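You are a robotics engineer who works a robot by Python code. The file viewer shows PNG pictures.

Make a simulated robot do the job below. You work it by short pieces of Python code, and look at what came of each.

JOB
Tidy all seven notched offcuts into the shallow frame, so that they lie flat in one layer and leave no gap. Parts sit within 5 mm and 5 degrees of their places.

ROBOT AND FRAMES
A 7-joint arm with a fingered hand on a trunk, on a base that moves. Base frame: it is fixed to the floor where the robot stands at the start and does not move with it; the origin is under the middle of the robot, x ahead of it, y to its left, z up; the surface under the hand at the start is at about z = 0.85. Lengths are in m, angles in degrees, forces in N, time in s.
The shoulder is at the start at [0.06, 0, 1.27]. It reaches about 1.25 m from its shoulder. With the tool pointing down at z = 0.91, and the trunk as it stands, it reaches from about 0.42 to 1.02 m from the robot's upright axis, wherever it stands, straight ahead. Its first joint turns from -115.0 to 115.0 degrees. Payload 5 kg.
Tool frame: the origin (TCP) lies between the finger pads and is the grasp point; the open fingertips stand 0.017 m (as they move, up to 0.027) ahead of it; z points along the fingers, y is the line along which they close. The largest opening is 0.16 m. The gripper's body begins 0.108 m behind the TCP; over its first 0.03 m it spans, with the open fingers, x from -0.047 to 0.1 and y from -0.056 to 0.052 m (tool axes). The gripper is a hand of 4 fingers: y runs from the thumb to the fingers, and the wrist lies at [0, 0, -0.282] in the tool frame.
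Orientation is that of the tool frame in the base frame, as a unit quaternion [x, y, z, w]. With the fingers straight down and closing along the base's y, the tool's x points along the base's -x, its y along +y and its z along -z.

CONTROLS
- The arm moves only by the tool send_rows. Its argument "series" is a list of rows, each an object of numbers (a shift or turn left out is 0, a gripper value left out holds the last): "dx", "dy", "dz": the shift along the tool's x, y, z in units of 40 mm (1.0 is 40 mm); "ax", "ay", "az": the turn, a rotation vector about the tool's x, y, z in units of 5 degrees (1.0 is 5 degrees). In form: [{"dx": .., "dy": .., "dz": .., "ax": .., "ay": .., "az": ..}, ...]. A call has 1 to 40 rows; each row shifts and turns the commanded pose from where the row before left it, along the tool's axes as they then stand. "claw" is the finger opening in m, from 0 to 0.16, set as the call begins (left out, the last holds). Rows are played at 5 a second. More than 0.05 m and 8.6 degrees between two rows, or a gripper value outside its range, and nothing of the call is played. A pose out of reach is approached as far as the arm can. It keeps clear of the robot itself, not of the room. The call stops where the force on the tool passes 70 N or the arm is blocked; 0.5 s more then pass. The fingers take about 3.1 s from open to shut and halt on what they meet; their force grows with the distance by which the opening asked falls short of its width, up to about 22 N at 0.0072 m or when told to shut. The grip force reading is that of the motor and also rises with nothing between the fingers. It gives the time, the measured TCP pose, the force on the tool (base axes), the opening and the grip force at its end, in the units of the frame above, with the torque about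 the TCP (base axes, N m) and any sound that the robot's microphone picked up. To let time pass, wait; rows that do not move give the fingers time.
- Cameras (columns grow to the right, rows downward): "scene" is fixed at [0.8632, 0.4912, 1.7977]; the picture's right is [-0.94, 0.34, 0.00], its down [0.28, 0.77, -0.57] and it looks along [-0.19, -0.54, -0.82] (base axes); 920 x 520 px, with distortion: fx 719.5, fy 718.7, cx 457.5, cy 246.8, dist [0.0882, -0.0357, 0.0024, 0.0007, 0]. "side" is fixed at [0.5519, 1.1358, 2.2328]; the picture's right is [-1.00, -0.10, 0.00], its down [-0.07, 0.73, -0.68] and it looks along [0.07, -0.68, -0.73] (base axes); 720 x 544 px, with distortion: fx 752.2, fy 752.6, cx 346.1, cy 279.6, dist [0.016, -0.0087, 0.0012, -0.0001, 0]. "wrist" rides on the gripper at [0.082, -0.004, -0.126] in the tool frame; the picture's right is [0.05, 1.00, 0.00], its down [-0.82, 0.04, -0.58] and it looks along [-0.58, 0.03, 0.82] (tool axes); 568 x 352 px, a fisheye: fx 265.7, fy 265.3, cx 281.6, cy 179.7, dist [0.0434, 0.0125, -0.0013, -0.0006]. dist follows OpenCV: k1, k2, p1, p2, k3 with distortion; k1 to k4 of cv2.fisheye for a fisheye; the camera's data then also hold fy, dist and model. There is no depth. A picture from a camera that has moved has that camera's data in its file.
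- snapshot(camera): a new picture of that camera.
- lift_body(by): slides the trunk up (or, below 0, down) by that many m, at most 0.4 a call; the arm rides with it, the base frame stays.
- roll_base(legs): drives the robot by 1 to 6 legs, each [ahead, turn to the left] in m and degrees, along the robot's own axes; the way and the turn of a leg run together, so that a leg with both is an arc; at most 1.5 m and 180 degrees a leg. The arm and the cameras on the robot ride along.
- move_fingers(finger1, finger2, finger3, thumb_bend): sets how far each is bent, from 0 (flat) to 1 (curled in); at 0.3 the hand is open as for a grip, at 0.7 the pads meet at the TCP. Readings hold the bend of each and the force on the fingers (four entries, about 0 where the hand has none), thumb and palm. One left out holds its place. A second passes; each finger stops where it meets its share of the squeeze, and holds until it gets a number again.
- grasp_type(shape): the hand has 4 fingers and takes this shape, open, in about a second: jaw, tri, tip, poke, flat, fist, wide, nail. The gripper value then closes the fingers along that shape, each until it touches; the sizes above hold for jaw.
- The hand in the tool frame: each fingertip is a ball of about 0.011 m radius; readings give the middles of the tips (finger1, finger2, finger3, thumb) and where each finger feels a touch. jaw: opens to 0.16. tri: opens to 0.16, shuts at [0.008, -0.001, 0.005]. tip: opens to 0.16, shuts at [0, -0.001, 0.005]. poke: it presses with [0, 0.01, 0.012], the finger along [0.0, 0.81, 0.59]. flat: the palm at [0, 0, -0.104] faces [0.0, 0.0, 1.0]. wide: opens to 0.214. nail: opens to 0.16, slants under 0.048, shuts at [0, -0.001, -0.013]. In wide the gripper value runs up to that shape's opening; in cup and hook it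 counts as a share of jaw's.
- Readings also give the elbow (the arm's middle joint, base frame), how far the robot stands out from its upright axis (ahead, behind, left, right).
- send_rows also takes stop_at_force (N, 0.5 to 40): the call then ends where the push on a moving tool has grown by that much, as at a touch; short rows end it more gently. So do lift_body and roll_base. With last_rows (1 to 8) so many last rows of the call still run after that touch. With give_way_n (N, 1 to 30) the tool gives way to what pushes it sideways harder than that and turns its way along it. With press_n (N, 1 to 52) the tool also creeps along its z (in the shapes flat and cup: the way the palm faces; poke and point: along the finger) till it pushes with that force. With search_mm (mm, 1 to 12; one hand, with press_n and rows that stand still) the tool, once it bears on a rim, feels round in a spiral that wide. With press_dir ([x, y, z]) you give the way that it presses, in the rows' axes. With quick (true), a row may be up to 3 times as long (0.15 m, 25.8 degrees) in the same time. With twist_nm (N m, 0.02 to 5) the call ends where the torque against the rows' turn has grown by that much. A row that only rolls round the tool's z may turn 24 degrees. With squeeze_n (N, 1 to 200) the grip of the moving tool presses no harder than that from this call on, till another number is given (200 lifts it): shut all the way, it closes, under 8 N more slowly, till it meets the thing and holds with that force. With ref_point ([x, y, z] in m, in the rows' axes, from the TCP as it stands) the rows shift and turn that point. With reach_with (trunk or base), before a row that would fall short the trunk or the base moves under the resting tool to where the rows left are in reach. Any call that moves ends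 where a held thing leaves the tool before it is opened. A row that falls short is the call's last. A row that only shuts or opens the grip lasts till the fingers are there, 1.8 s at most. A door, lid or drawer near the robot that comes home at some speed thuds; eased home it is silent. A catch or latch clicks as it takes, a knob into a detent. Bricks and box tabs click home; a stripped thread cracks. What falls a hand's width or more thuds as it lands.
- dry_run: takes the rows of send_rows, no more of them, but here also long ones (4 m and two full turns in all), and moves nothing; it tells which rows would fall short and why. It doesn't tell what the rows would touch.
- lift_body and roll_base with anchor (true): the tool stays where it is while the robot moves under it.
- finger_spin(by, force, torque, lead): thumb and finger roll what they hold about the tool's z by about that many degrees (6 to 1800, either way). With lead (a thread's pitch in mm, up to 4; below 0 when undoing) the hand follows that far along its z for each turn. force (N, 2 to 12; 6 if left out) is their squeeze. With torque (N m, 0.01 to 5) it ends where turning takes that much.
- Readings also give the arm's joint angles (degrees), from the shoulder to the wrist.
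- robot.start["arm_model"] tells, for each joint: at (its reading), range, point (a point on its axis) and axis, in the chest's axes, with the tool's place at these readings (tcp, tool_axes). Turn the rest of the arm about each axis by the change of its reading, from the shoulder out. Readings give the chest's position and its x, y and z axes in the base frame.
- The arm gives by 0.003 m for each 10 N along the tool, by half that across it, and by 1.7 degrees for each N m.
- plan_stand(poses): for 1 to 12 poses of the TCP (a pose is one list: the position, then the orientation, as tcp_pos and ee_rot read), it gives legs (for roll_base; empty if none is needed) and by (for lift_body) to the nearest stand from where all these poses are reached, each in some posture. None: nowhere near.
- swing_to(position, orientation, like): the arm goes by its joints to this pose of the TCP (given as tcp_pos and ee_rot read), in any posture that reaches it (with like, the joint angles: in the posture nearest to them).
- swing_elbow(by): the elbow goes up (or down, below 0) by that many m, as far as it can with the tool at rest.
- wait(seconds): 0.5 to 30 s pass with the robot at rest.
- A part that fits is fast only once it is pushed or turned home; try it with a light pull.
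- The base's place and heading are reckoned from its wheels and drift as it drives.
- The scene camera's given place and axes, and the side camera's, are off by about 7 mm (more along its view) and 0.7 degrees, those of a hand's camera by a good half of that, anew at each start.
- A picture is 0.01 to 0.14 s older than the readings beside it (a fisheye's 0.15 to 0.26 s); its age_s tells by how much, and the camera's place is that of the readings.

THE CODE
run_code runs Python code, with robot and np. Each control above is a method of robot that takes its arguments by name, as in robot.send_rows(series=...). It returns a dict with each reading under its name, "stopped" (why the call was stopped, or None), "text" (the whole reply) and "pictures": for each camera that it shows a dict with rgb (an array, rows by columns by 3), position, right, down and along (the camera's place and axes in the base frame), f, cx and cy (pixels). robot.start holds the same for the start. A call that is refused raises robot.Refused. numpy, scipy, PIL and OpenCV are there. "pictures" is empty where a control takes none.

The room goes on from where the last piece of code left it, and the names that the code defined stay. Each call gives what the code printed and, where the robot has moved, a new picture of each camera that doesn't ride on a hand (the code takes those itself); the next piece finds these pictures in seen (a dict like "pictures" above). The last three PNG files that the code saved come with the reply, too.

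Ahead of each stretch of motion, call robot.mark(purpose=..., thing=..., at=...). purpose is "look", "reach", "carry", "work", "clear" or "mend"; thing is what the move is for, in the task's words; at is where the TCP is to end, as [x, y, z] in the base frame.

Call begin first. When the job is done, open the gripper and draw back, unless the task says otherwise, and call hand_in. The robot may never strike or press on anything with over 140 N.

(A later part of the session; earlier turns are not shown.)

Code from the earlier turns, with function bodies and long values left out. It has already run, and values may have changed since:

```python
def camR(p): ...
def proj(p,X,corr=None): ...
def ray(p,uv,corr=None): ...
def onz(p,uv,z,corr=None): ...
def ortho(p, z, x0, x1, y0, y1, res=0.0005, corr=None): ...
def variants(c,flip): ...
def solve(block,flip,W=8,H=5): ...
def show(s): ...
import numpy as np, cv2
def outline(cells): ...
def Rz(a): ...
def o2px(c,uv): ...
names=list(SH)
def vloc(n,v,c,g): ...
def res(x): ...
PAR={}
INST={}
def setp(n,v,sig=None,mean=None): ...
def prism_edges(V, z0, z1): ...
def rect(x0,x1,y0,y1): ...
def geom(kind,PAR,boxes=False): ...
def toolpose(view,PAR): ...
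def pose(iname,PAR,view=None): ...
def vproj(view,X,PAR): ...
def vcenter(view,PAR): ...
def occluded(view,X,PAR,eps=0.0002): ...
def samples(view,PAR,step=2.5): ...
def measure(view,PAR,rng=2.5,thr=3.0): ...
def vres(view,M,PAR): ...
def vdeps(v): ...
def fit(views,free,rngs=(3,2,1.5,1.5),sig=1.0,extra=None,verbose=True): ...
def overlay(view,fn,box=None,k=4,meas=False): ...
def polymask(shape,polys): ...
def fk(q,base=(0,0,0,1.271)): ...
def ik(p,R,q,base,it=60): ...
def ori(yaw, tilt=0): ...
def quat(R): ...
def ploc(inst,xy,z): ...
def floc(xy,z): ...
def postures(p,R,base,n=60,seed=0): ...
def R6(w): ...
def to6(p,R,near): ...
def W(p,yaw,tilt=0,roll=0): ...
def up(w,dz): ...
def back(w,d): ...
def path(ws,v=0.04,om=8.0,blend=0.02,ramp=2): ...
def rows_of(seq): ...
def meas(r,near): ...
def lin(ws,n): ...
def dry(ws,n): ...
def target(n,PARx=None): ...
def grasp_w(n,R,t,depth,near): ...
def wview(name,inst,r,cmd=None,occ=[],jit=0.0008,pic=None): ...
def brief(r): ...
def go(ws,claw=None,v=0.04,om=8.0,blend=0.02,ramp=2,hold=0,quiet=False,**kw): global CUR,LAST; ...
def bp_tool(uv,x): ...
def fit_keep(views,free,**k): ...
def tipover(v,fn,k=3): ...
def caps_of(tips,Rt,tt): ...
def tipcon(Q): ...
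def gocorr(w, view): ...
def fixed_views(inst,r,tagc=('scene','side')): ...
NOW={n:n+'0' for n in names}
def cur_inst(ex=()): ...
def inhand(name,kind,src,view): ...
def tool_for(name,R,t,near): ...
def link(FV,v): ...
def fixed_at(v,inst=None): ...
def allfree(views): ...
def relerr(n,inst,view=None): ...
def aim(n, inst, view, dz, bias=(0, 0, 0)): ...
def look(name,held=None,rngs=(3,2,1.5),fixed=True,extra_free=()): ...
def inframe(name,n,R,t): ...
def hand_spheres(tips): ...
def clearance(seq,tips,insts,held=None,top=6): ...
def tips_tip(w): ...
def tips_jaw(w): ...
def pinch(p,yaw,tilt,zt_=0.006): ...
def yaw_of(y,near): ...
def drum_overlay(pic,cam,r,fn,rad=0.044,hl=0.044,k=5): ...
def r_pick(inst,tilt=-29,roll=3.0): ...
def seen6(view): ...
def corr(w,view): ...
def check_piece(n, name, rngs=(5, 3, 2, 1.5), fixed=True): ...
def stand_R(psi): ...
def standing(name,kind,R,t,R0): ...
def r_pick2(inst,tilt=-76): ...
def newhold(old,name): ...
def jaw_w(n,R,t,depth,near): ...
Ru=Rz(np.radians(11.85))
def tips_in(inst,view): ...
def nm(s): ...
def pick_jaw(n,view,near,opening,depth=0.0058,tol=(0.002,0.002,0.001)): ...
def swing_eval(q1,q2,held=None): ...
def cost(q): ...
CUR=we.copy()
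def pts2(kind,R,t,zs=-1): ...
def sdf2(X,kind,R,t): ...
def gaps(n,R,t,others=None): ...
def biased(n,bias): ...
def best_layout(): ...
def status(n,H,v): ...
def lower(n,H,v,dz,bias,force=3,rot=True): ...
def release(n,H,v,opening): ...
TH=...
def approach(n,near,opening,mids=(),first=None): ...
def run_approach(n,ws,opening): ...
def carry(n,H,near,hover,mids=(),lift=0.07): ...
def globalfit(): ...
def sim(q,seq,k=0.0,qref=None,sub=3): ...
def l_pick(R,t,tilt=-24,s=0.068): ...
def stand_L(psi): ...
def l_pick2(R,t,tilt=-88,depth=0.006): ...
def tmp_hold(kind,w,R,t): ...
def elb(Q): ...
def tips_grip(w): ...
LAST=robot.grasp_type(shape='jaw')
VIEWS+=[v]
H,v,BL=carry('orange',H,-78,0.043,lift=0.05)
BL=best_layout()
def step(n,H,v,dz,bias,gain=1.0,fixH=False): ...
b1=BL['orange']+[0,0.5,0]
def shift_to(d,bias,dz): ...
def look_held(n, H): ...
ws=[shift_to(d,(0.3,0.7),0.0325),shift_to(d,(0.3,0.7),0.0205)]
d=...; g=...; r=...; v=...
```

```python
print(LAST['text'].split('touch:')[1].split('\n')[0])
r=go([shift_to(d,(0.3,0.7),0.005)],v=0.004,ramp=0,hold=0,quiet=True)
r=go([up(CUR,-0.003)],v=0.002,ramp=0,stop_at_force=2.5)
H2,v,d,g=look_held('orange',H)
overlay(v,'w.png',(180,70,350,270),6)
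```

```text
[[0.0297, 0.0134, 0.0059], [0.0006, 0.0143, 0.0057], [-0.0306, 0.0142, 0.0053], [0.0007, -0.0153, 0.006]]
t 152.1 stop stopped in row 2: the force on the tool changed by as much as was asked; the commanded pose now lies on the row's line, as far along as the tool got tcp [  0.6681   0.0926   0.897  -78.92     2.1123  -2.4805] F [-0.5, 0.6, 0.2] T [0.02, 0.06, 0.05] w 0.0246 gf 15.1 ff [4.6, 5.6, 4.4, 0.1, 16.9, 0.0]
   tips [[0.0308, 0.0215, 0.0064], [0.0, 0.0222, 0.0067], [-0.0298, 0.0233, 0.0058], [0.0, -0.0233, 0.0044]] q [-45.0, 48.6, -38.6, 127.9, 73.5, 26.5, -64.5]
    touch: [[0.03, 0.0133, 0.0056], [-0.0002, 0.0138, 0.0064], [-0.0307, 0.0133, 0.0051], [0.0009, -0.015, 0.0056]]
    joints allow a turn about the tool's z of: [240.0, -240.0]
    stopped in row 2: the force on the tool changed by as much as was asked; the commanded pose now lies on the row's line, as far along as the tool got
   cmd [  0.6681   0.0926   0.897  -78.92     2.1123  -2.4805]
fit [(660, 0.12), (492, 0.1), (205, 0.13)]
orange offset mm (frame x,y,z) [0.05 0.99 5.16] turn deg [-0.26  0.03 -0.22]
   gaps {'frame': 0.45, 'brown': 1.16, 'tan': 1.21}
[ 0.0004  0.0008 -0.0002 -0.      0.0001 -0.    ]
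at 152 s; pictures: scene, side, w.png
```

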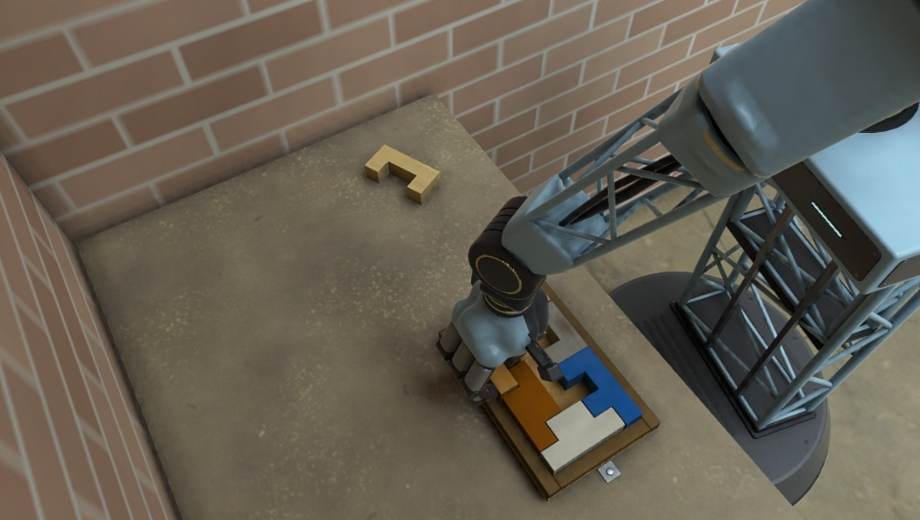

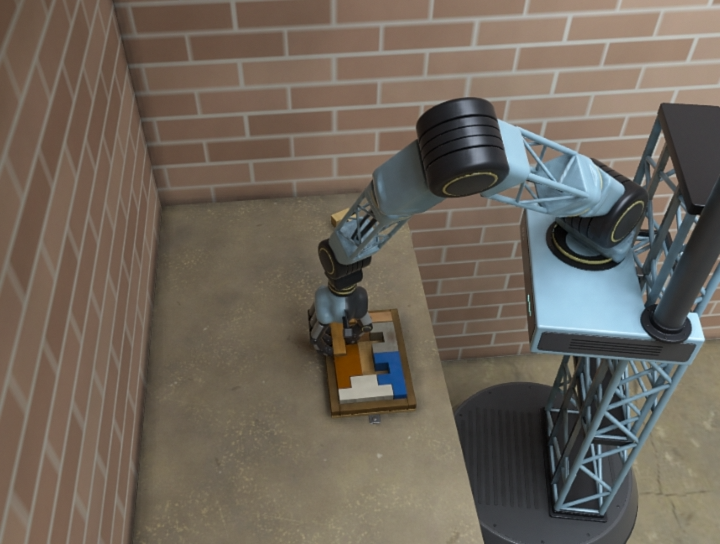

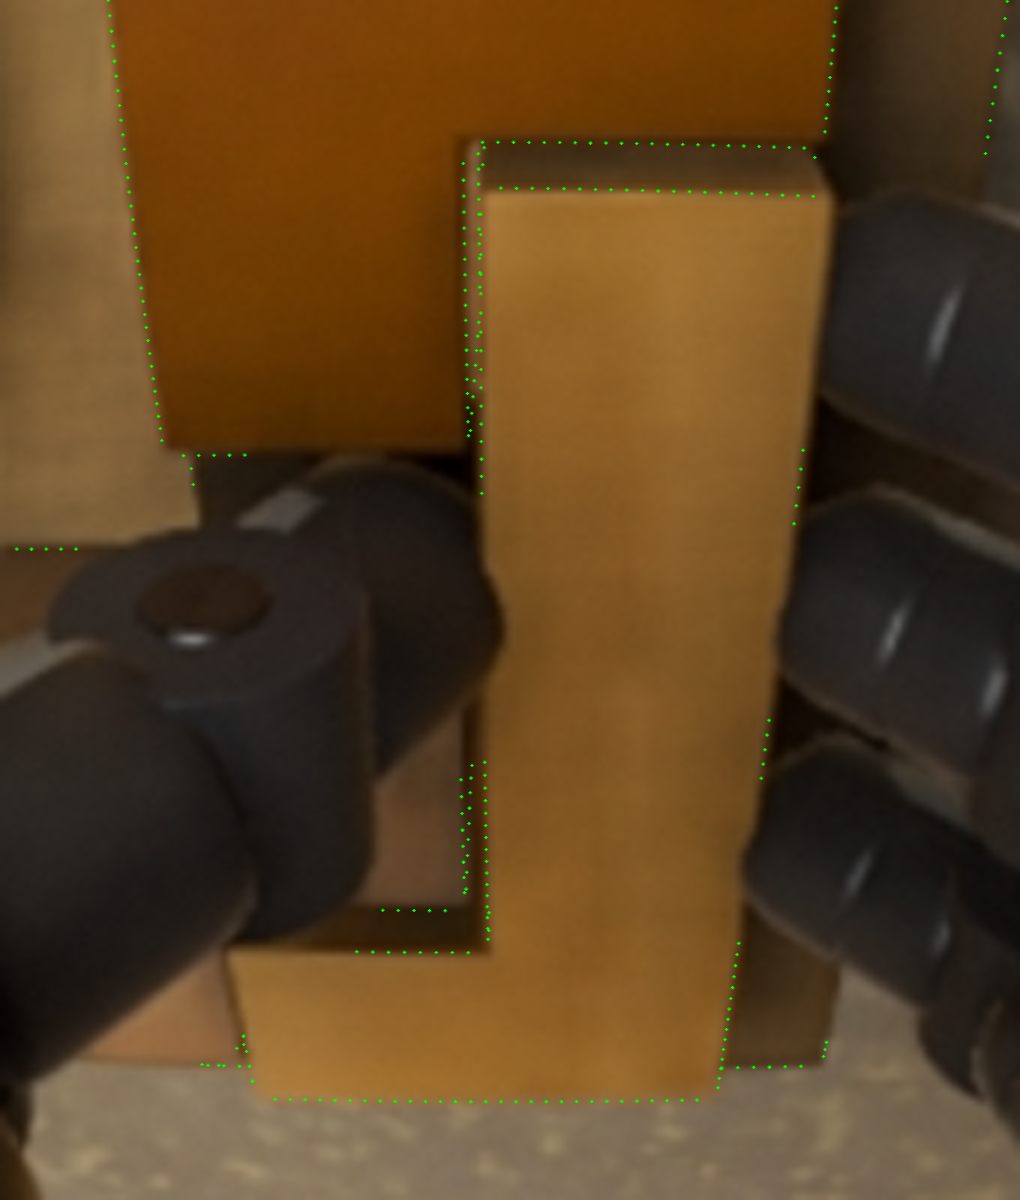

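```python
v2,d=release('orange',H2,v,0.038)
VIEWS.pop()
r=go([up(CUR,0.05)],quiet=True,v=0.03,ramp=1,hold=1)
def renew(tag):
    fr=[]
    for n in names:
        if n in NOW and INST[NOW[n]]['on']=='frame':
            new=n+tag; INST[new]=dict(INST[NOW[n]]); setp(new,PAR[NOW[n]],[0.002,0.002,0.03]); NOW[n]=new; fr.append(new)
    return fr
fr=renew('G')
v,FV=look(nm('v'),extra_free=fr,rngs=(2.5,2,1.5)); VIEWS+=[v]+FV
for n in names:
    if n!='yellow': relerr(n,NOW[n])
overlay(v,'w.png',k=3)
```

```text
[0.0, 0.0, 0.0, 0.0, 2.3, 0.1] [0.5, 0.2, 2.9]
fit [(660, 0.14), (486, 0.1), (205, 0.13)]
orange offset mm (frame x,y,z) [0.07 0.88 0.  ] turn deg [ 0.    0.   -0.02]
{'frame': 0.69, 'brown': 1.01, 'tan': 1.27}
fit [(725, 0.12), (527, 0.1), (223, 0.13)]
blue offset mm (frame x,y,z) [-0.8  -0.16  0.  ] turn deg [0.   0.   0.06]
brown offset mm (frame x,y,z) [-1.01  0.99  0.  ] turn deg [0.   0.   0.56]
tan offset mm (frame x,y,z) [-0.52  0.3   0.  ] turn deg [0.   0.   0.69]
orange offset mm (frame x,y,z) [0.09 1.09 0.  ] turn deg [0.   0.   0.08]
light offset mm (frame x,y,z) [-0.75  0.18  0.  ] turn deg [0.   0.   0.51]
dark offset mm (frame x,y,z) [-1.72 -0.01  0.  ] turn deg [ 0.    0.   -0.12]
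at 154 s; pictures: scene, side, a.png, w.png
```

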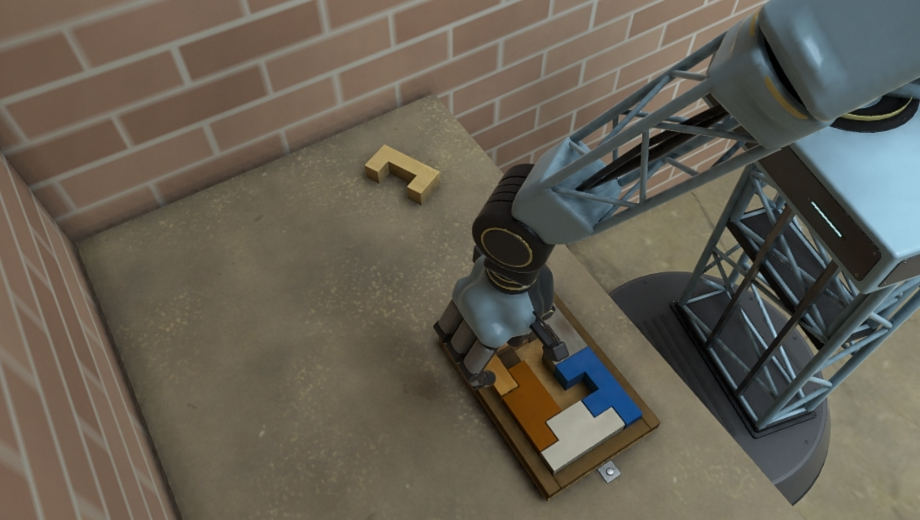

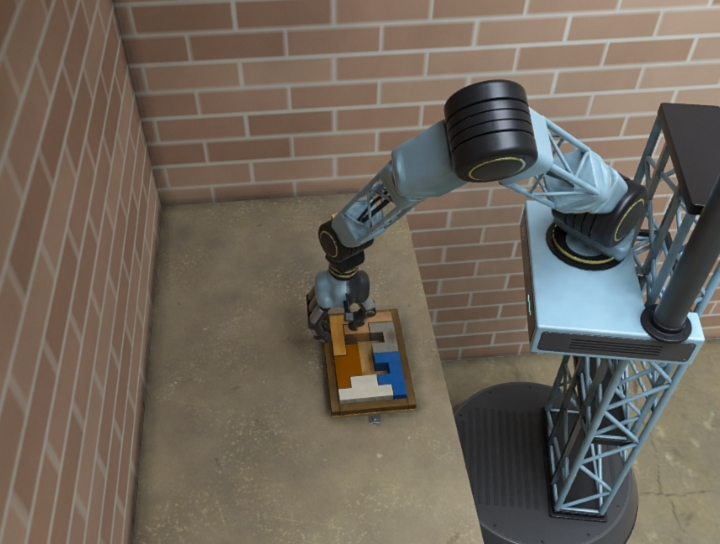

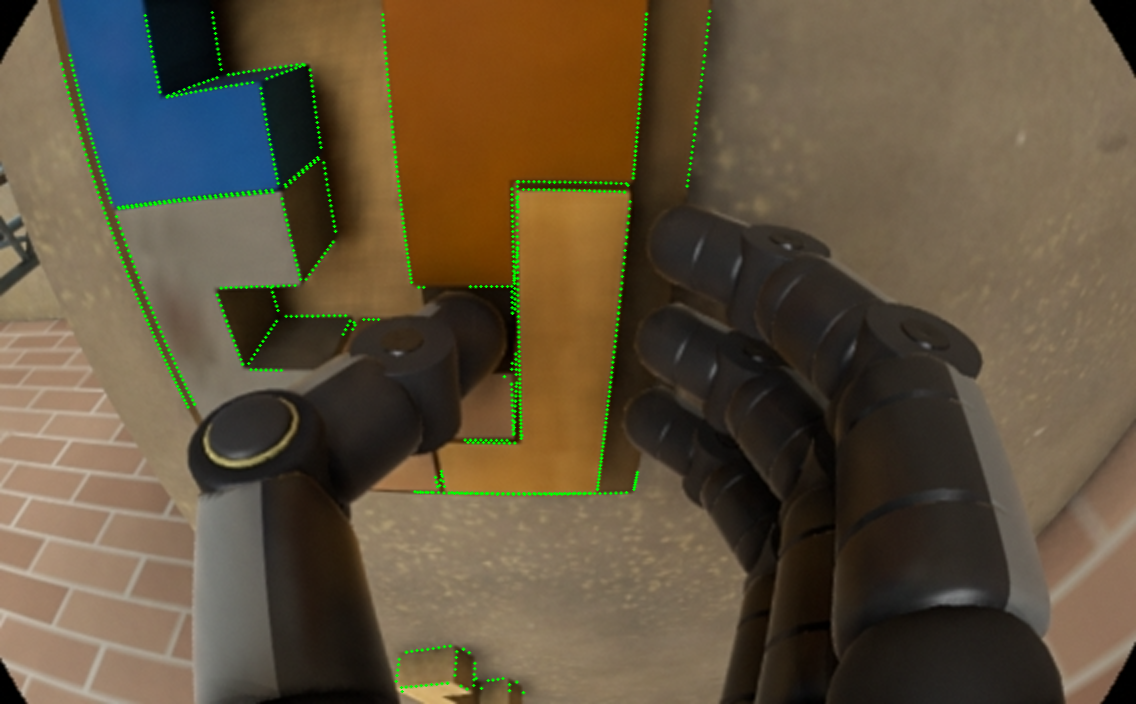

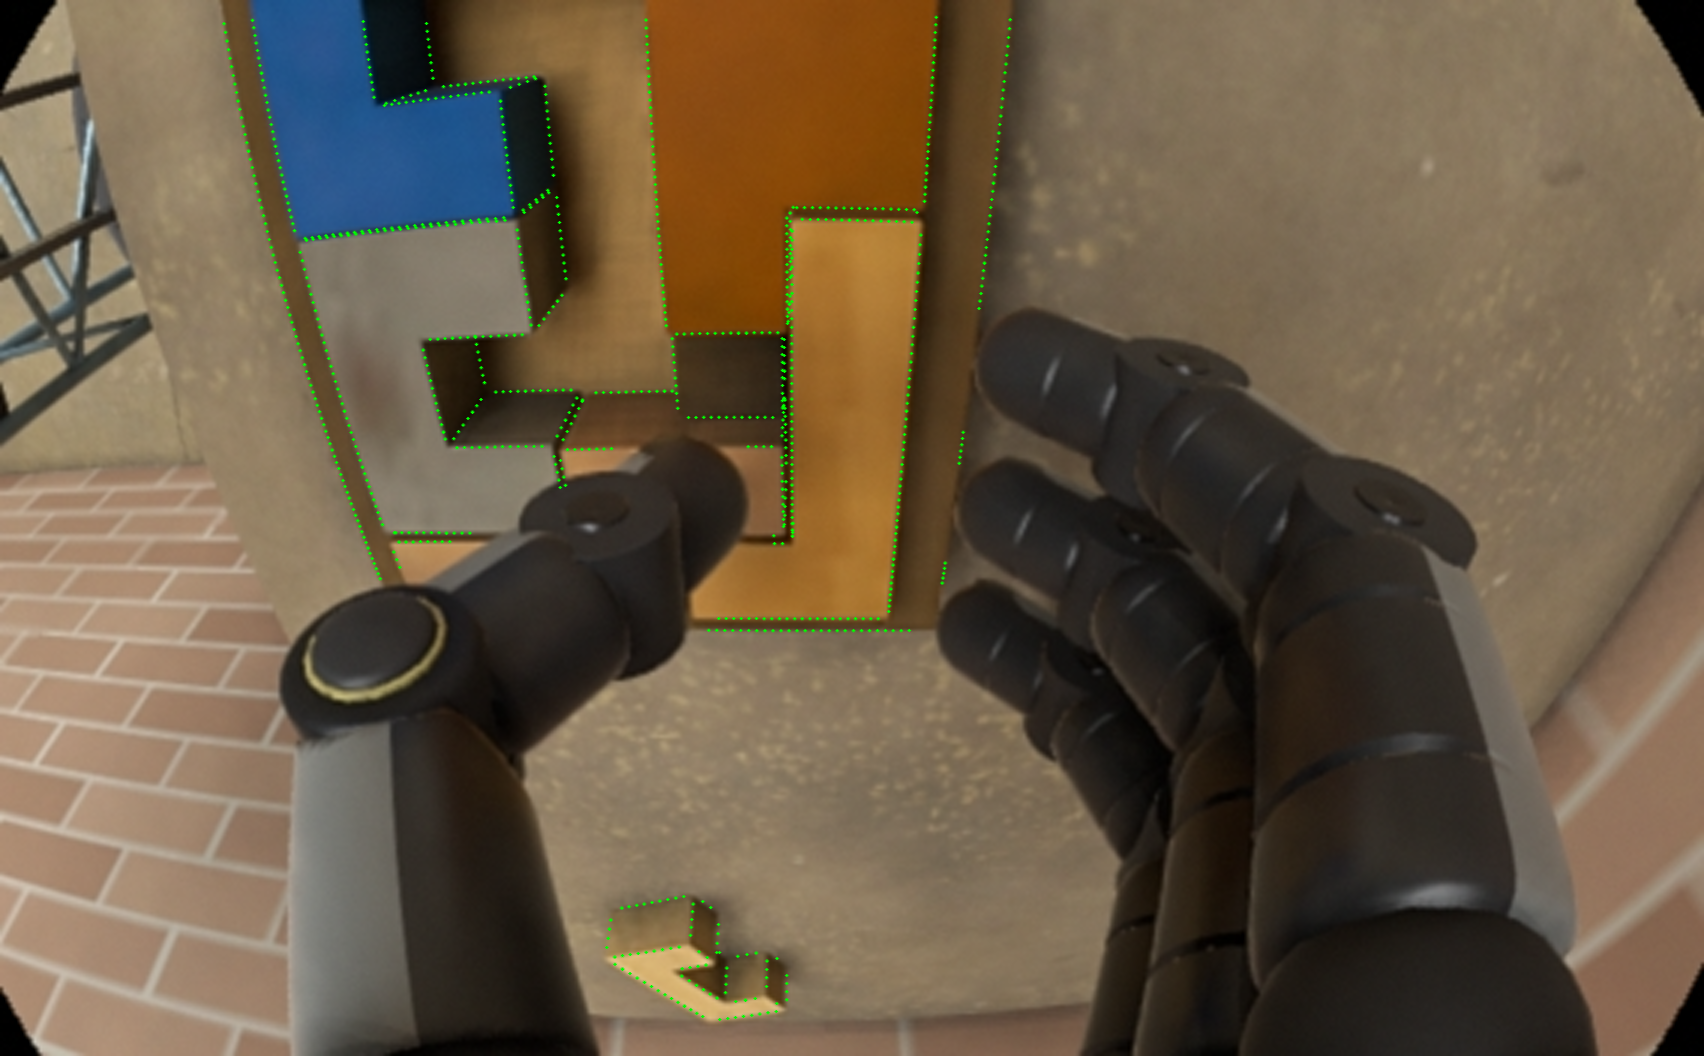

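```python
g=jaw_w('yellow',*pose(NOW['yellow'],PAR),0.0052,-232)
ws=[up(CUR,0.02)+[0,-0.03,0,-6,0,0],up(g,0.085),up(g,0.038)]
seq=path([CUR]+ws); clearance(seq,tips_jaw(0.046),cur_inst()); clearance([g],tips_jaw(0.046),cur_inst())
print(elb(sim(LAST['joint angles'],seq+[g])))
dr=robot.dry_run(series=rows_of(seq+[g])); print(dr['text'].split('\n')[0])
if 'every row' in dr['text']:
    robot.mark(purpose='reach',thing=TH['yellow'],at=list(map(float,g[:3])))
    r=go(ws,claw=0.046,hold=1); print('elbow',np.array(r['elbow'])@Ru)
    v,FV=check_piece('yellow',nm('yellow'),rngs=(7,5,3,2,1.5)); overlay(v,'b.png',k=2); VIEWS+=[v]+FV
    print(jaw_w('yellow',*pose(NOW['yellow'],PAR),0.0052,-232)-seen6(v))
```

```text
thumb-yellow0 27.0@23; f2-yellow0 28.0@23; f1-yellow0 28.0@23; f3-yellow0 28.0@23; thumb-brownG 40.7@0; thumb-tanG 40.8@0
f2-yellow0 9.2@0; f1-yellow0 9.2@0; f3-yellow0 9.2@0; thumb-yellow0 9.7@0; thumb-table 13.6@0; f1-table 15.8@0
elbow vmin -0.05 zmin 1.41 end [-15.  72. -61. 114.  81.  56.  52.]
every row is in reach
t 159.4 stop None tcp [   0.6662   -0.3108    0.9206 -232.2116   -0.1853   -2.461 ] F [-0.4, -0.3, -0.1] T [0.0, -0.03, 0.0] w 0.0454 gf 0.1 ff [0.0, 0.0, 0.1, 0.0, 0.1, 0.1]
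   tips [[0.0299, 0.0335, 0.0062], [0.0003, 0.0332, 0.0068], [-0.0303, 0.0331, 0.0062], [-0.0007, -0.0363, 0.0044]] q [-16.7, 68.8, -65.0, 114.7, 76.8, 57.7, 53.2]
    joints allow a turn about the tool's z of: [120.0, -340.0]
   cmd [   0.6652   -0.3102    0.9197 -232.6289    0.       -2.2602]
elbow [ 0.6417 -0.035   1.4308]
fit [(263, 0.17), (774, 0.1), (284, 0.13)]
yellow moved [-0.0003  0.0002 -0.0022]
[-0.0017  0.0011 -0.0377 -0.4095  0.1803  0.2929]
at 159 s; pictures: scene, side, b.png
```

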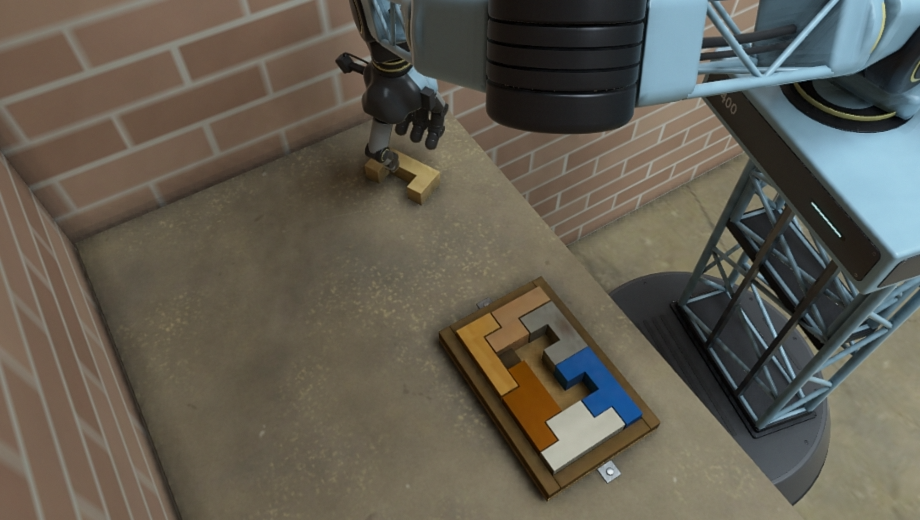

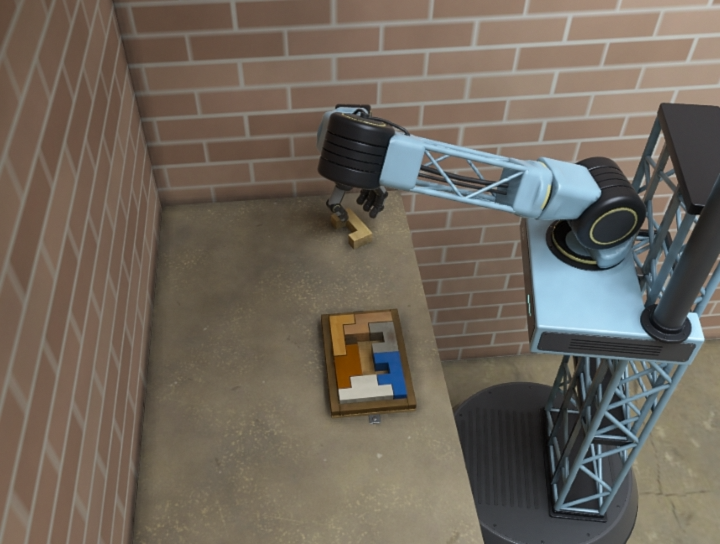

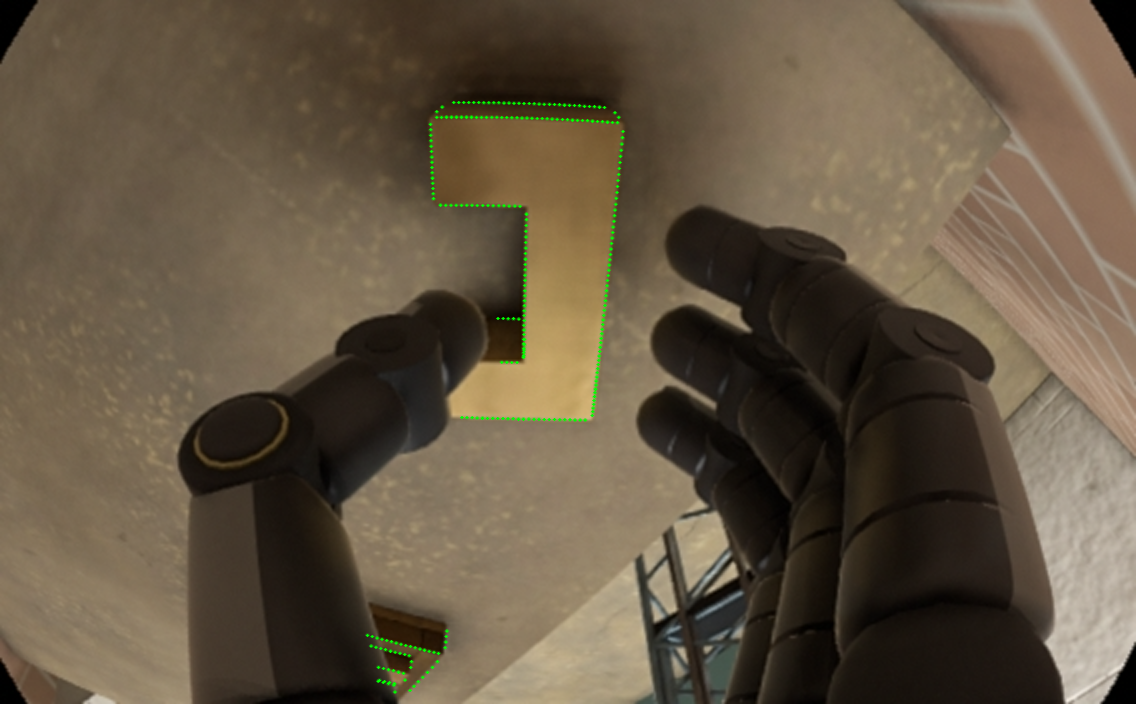

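```python
H,v=pick_jaw('yellow',v,-232,0.044,depth=0.0052,tol=(0.002,0.0025,0.0014))
print(LAST['text'])
```

```text
fit [(293, 0.14), (750, 0.1), (275, 0.14)]
yellow moved [-0.0001 -0.0002 -0.0004]
left [-0.0005  0.0015  0.0031] [ 0.047  -0.1381 -0.1792]
fit [(288, 0.13), (755, 0.1), (274, 0.13)]
yellow moved [ 0.0001 -0.0001  0.0009]
left [-0.0003 -0.0013 -0.0006] [ 0.0782 -0.0578 -0.2018]
t 162.2 stop None tcp [   0.6634   -0.3121    0.8817 -232.7181    0.1101   -2.1006] F [0.0, 0.3, 0.3] T [0.0, 0.01, -0.02] w 0.0245 gf 15.3 ff [4.4, 4.5, 3.8, 0.1, 12.7, 0.0]
   tips [[0.0299, 0.0224, 0.0065], [0.0, 0.0223, 0.0061], [-0.0298, 0.0232, 0.0057], [-0.0001, -0.0252, 0.0039]] q [-14.8, 71.4, -61.7, 114.1, 80.6, 55.9, 51.5]
    mean force: [-0.18, -0.06, 0.04]
    touch: [[0.0303, 0.0134, 0.0048], [0.0007, 0.0134, 0.0055], [-0.0302, 0.0141, 0.0059], [-0.0004, -0.0142, 0.0038]]
    joints allow a turn about the tool's z of: [120.0, -340.0]
   cmd [   0.662    -0.3096    0.879  -233.0384    0.1803   -1.9673]
fit [(216, 0.16), (732, 0.1), (264, 0.14)]
[ 2.1041  0.0291 -0.0744] [-0.0004 -0.0147  0.0129]
tips in piece [[30.2, -36.6, 9.1], [0.3, -36.4, 9.5], [-29.5, -37.2, 10.0], [0.4, 11.1, 8.2]]
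time: 162.2
tcp_pos: [0.6634, -0.3121, 0.8817]
ee_rot: [0.896, -0.444, -0.009, 0.016]
ft_force: [0.0, 0.3, 0.3]
mean force: [-0.18, -0.06, 0.04]
ft_torque: [0.0, 0.01, -0.02]
grip_width: 0.0245
grip_force: 15.3
shape: jaw
bend: [0.64, 0.64, 0.64, 0.64]
finger forces: [4.4, 4.5, 3.8, 0.1, 12.7, 0.0]
fingertips: [[0.0299, 0.0224, 0.0065], [0.0, 0.0223, 0.0061], [-0.0298, 0.0232, 0.0057], [-0.0001, -0.0252, 0.0039]]
touch: [[0.0303, 0.0134, 0.0048], [0.0007, 0.0134, 0.0055], [-0.0302, 0.0141, 0.0059], [-0.0004, -0.0142, 0.0038]]
joint angles: [-14.8, 71.4, -61.7, 114.1, 80.6, 55.9, 51.5]
elbow: [0.6427, 0.0856, 1.4082]
joints allow a turn about the tool's z of: [120.0, -340.0]
trunk travel left (down, up): [-0.622, 0.368]
robot x, y, heading: [0.1113, -0.0037, -0.1]
stands out: [0.636, 0.31, 0.35, 0.397]
chest position: [0.1118, -0.0005, 1.2668]
chest axes: [[1.0, -0.0003, -0.0001], [0.0003, 1.0, 0.0], [0.0001, 0.0, 1.0]]
at 162 s; pictures: scene, side, w.png
```

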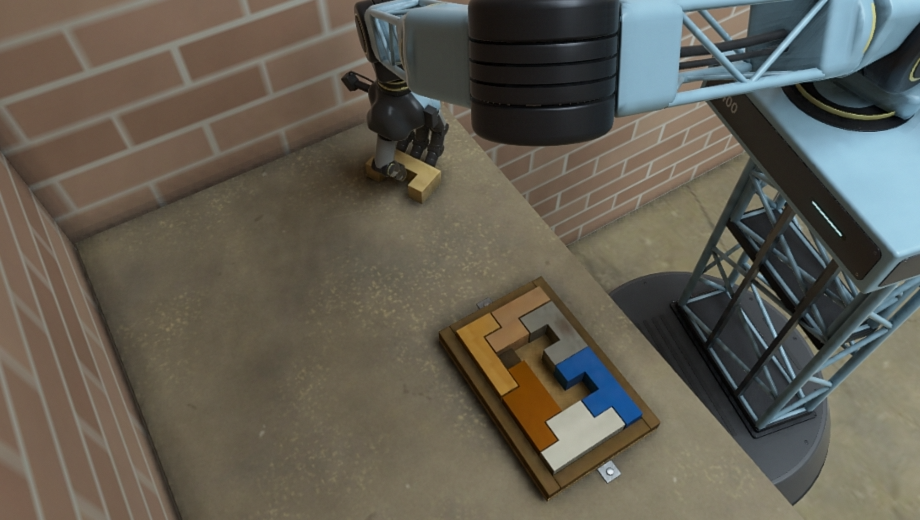

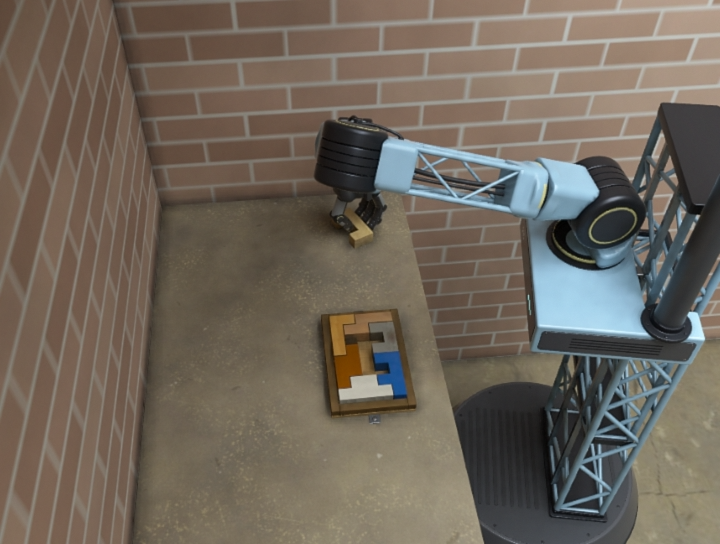

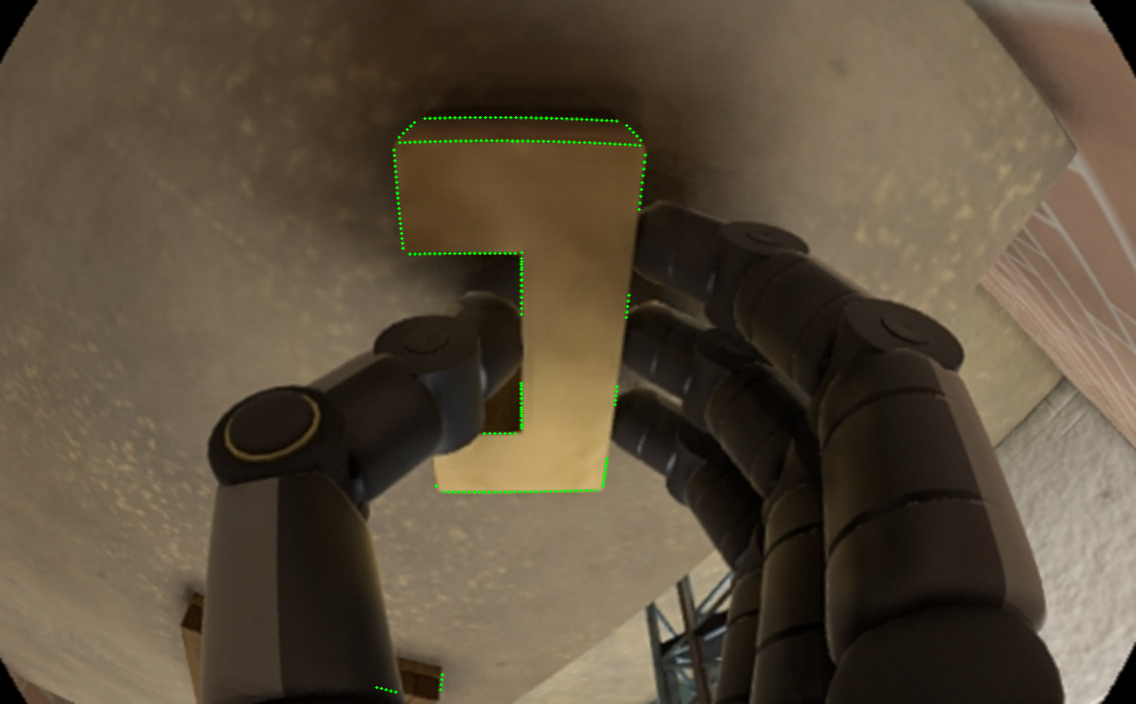

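```python
H0=H
H,v,BL=carry('yellow',H,-78,0.043,lift=0.07)
```

```text
{'yellow': array([-1.04,  0.61, -0.38])}
[  0.6011   0.1237   0.8893 -78.6102   0.083   -4.1625]
held-darkG 11.8@22; held-lightG 11.8@22; held-blueG 11.9@22; held-brownG 11.9@22; held-tanG 11.9@22; thumb-blueG 23.6@22
26 every row is in reach
t 167.9 stop None tcp [  0.6017   0.1215   0.9343 -78.4527   0.3517  -4.2821] F [0.4, -0.8, -0.6] T [0.03, 0.0, 0.02] w 0.0244 gf 15.2 ff [4.1, 4.4, 4.6, 0.0, 13.2, 0.0]
   tips [[0.0299, 0.0224, 0.0065], [0.0, 0.0223, 0.0061], [-0.0299, 0.0219, 0.0063], [-0.0001, -0.0252, 0.0039]] q [-55.2, 42.8, -44.0, 137.7, 82.4, 27.3, -70.9]
    touch: [[0.0297, 0.0131, 0.006], [0.0005, 0.013, 0.006], [-0.0298, 0.013, 0.0054], [-0.0007, -0.0147, 0.0038]]
    joints allow a turn about the tool's z of: [240.0, -250.0]
   cmd [  0.6011   0.1237   0.9323 -78.6102   0.083   -4.1625]
elbow [0.4535 0.1909 1.61  ]
fit [(510, 0.17), (461, 0.13), (195, 0.16)]
yellow offset mm (frame x,y,z) [ 0.17 -1.2  43.51] turn deg [ 2.04 -0.25 -0.46]
   gaps {'frame': 2.46, 'blue': 0.38, 'brown': 2.34, 'light': 2.18, 'tan': 0.14, 'dark': -0.46}
[ 0.0034  0.0028  0.002  -0.0001 -0.0151  0.0132]
at 168 s; pictures: scene, side, w.png
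```

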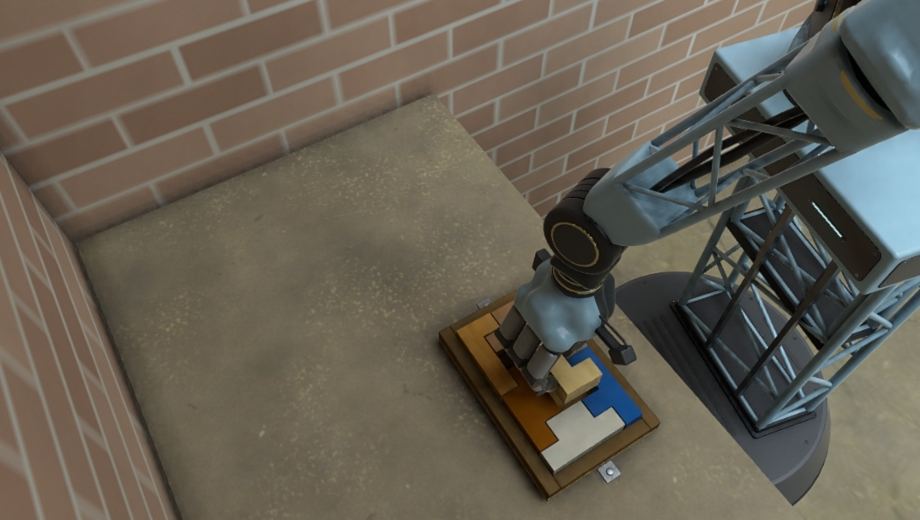

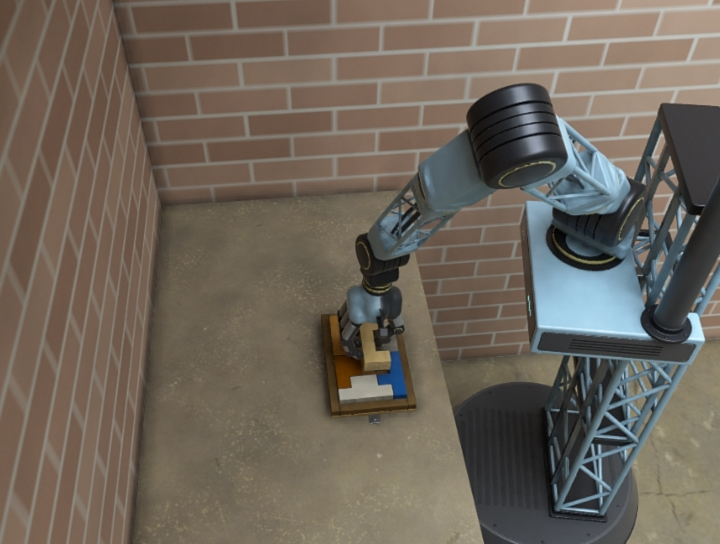

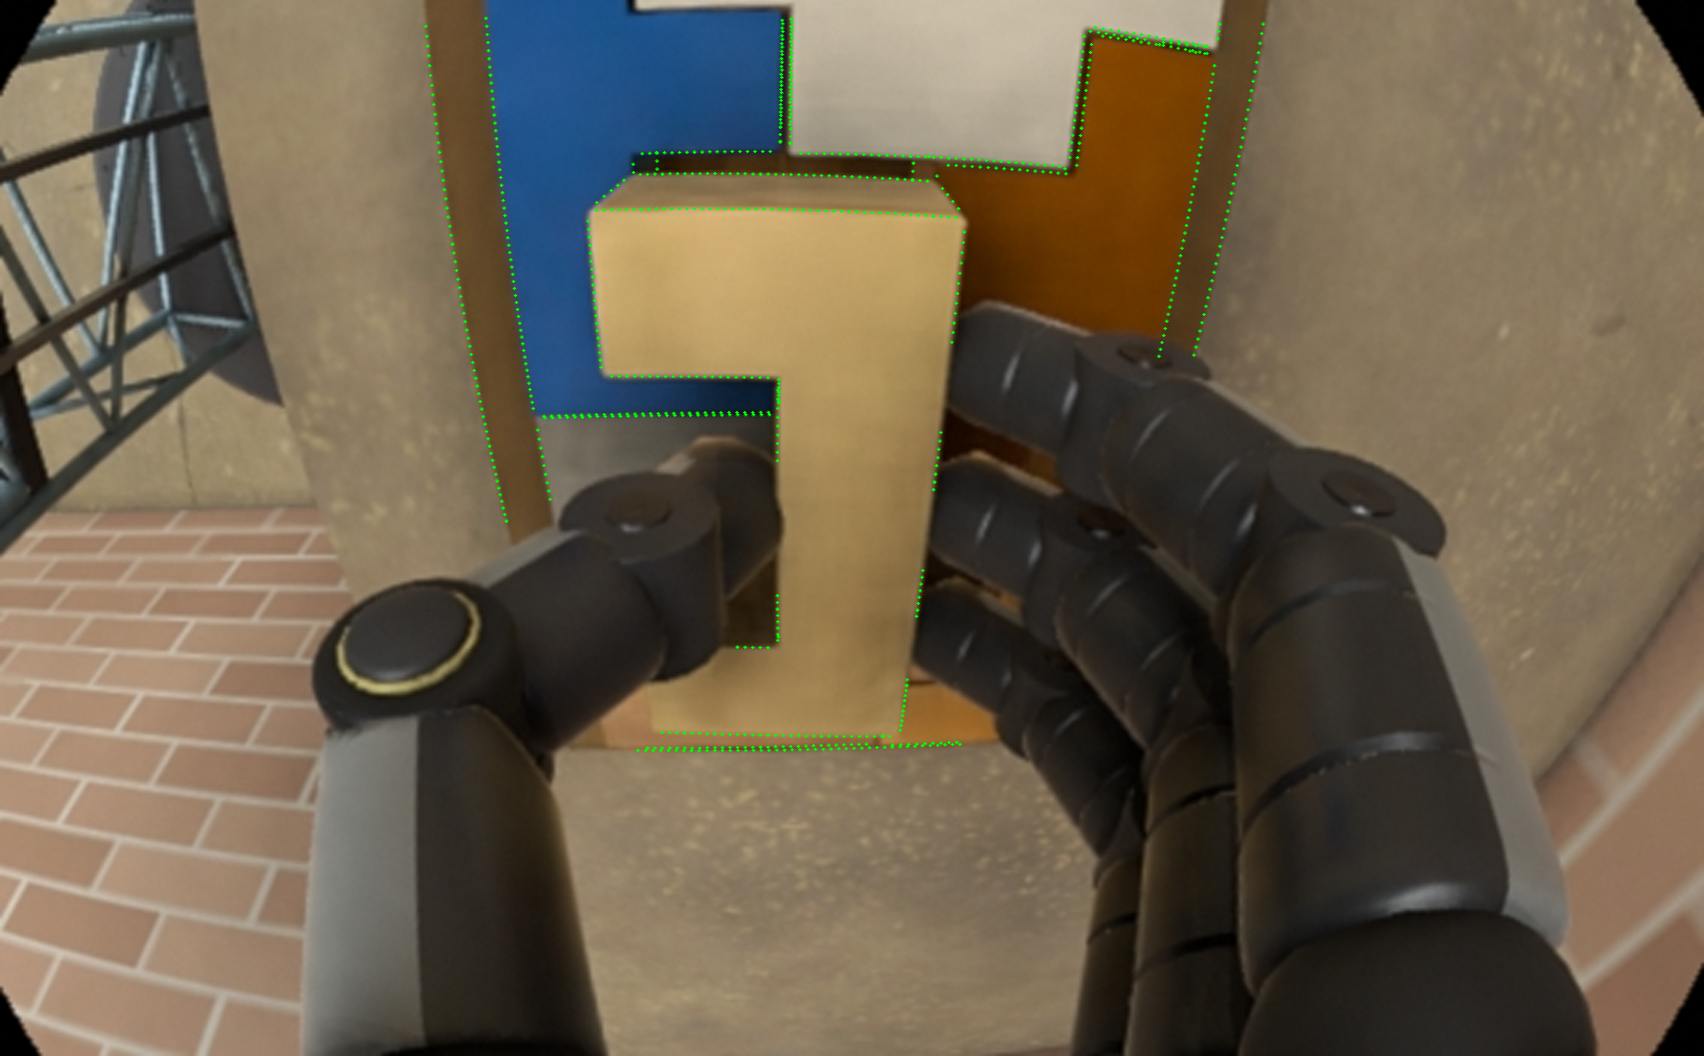

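```python
globalfit(); BL=best_layout(); print(BL)
for n in names:
    if n!='yellow': relerr(n,NOW[n])
status('yellow',H,v)
for by in [0.0,0.2,0.4,0.6]:
    for a in [-0.4,-0.1,0.2]:
        b=np.array([-1.04,by,a]); print(b,gaps('yellow',*biased('yellow',b)))
print(aim('yellow',H,v,0.0355,np.array([-1.04,0.3,-0.3]))-CUR)
```

```text
dim [0.029  0.0007 0.0312]
zt [0.8509]
fdim [0.0009 0.0009 0.0174 0.009  0.0167 0.0273 0.0169]
frame [ 0.6016  0.1224 -1.3628]
c_wrist [ 0.0022  0.0053  0.0006 -0.0008 -0.0029  0.0037]
blue offset mm (frame x,y,z) [-0.92 -0.21  0.  ] turn deg [ 0.    0.   -0.01]
brown offset mm (frame x,y,z) [-1.04  0.87  0.  ] turn deg [0.   0.   0.65]
tan offset mm (frame x,y,z) [-0.64  0.34  0.  ] turn deg [0.   0.   0.61]
orange offset mm (frame x,y,z) [0.04 1.   0.  ] turn deg [0.   0.   0.08]
light offset mm (frame x,y,z) [-0.65 -0.01  0.  ] turn deg [0.   0.   0.49]
dark offset mm (frame x,y,z) [-1.78 -0.05  0.  ] turn deg [ 0.    0.   -0.11]
{'yellow': array([-1.07,  0.55, -0.39])}
blue offset mm (frame x,y,z) [-0.92 -0.21  0.  ] turn deg [ 0.    0.   -0.01]
brown offset mm (frame x,y,z) [-1.04  0.87  0.  ] turn deg [0.   0.   0.65]
tan offset mm (frame x,y,z) [-0.64  0.34  0.  ] turn deg [0.   0.   0.61]
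orange offset mm (frame x,y,z) [0.04 1.   0.  ] turn deg [0.   0.   0.08]
light offset mm (frame x,y,z) [-0.65 -0.01  0.  ] turn deg [0.   0.   0.49]
dark offset mm (frame x,y,z) [-1.78 -0.05  0.  ] turn deg [ 0.    0.   -0.11]
yellow offset mm (frame x,y,z) [ 0.05 -1.31 43.3 ] turn deg [ 1.97 -0.26 -0.46]
   gaps {'frame': 2.59, 'blue': 0.42, 'brown': 2.31, 'light': 1.97, 'tan': 0.18, 'dark': -0.4}
[-1.04  0.   -0.4 ] {'frame': 1.84, 'blue': 1.12, 'brown': 1.6, 'light': 0.81, 'tan': 1.33, 'dark': 0.76}
[-1.04  0.   -0.1 ] {'frame': 1.64, 'blue': 1.27, 'brown': 1.9, 'light': 0.82, 'tan': 1.49, 'dark': 0.76}
[-1.04  0.    0.2 ] {'frame': 1.37, 'blue': 1.32, 'brown': 2.2, 'light': 0.81, 'tan': 1.64, 'dark': 0.61}
[-1.04  0.2  -0.4 ] {'frame': 1.64, 'blue': 1.12, 'brown': 1.4, 'light': 0.82, 'tan': 1.33, 'dark': 0.76}
[-1.04  0.2  -0.1 ] {'frame': 1.44, 'blue': 1.27, 'brown': 1.7, 'light': 0.81, 'tan': 1.49, 'dark': 0.76}
[-1.04  0.2   0.2 ] {'frame': 1.17, 'blue': 1.32, 'brown': 2.0, 'light': 0.81, 'tan': 1.64, 'dark': 0.61}
[-1.04  0.4  -0.4 ] {'frame': 1.44, 'blue': 1.12, 'brown': 1.2, 'light': 0.82, 'tan': 1.34, 'dark': 0.76}
[-1.04  0.4  -0.1 ] {'frame': 1.24, 'blue': 1.27, 'brown': 1.5, 'light': 0.81, 'tan': 1.49, 'dark': 0.76}
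[-1.04  0.4   0.2 ] {'frame': 0.97, 'blue': 1.32, 'brown': 1.8, 'light': 0.81, 'tan': 1.64, 'dark': 0.61}
[-1.04  0.6  -0.4 ] {'frame': 1.24, 'blue': 1.12, 'brown': 1.0, 'light': 0.82, 'tan': 1.34, 'dark': 0.77}
[-1.04  0.6  -0.1 ] {'frame': 1.04, 'blue': 1.27, 'brown': 1.3, 'light': 0.82, 'tan': 1.49, 'dark': 0.76}
[-1.04  0.6   0.2 ] {'frame': 0.77, 'blue': 1.32, 'brown': 1.6, 'light': 0.81, 'tan': 1.64, 'dark': 0.61}
[ 0.0018  0.0015 -0.0083  0.1432 -0.2564  1.9697]
at 168 s; pictures: none, as the robot has not moved
```

```python
bias=np.array([-1.05,0.3,-0.25])
v,d,g=step('yellow',H,v,0.0355,bias,0.85)
overlay(v,'w.png',k=3)
print(LAST['ft_force'])
```

```text
step [ 0.0015  0.0013 -0.0083  0.1642 -0.2179  1.6743]
fit [(476, 0.13), (404, 0.12), (182, 0.17)]
yellow offset mm (frame x,y,z) [-1.21  2.07 34.86] turn deg [0.11 0.19 0.15]
   gaps {'frame': -0.68, 'blue': 1.1, 'brown': 0.05, 'light': 0.59, 'tan': 1.82, 'dark': 0.86}
[ 0.005   0.0027  0.0014 -0.0001 -0.0151  0.0133]
[-0.1, -0.2, -0.9]
at 169 s; pictures: scene, side, w.png
```

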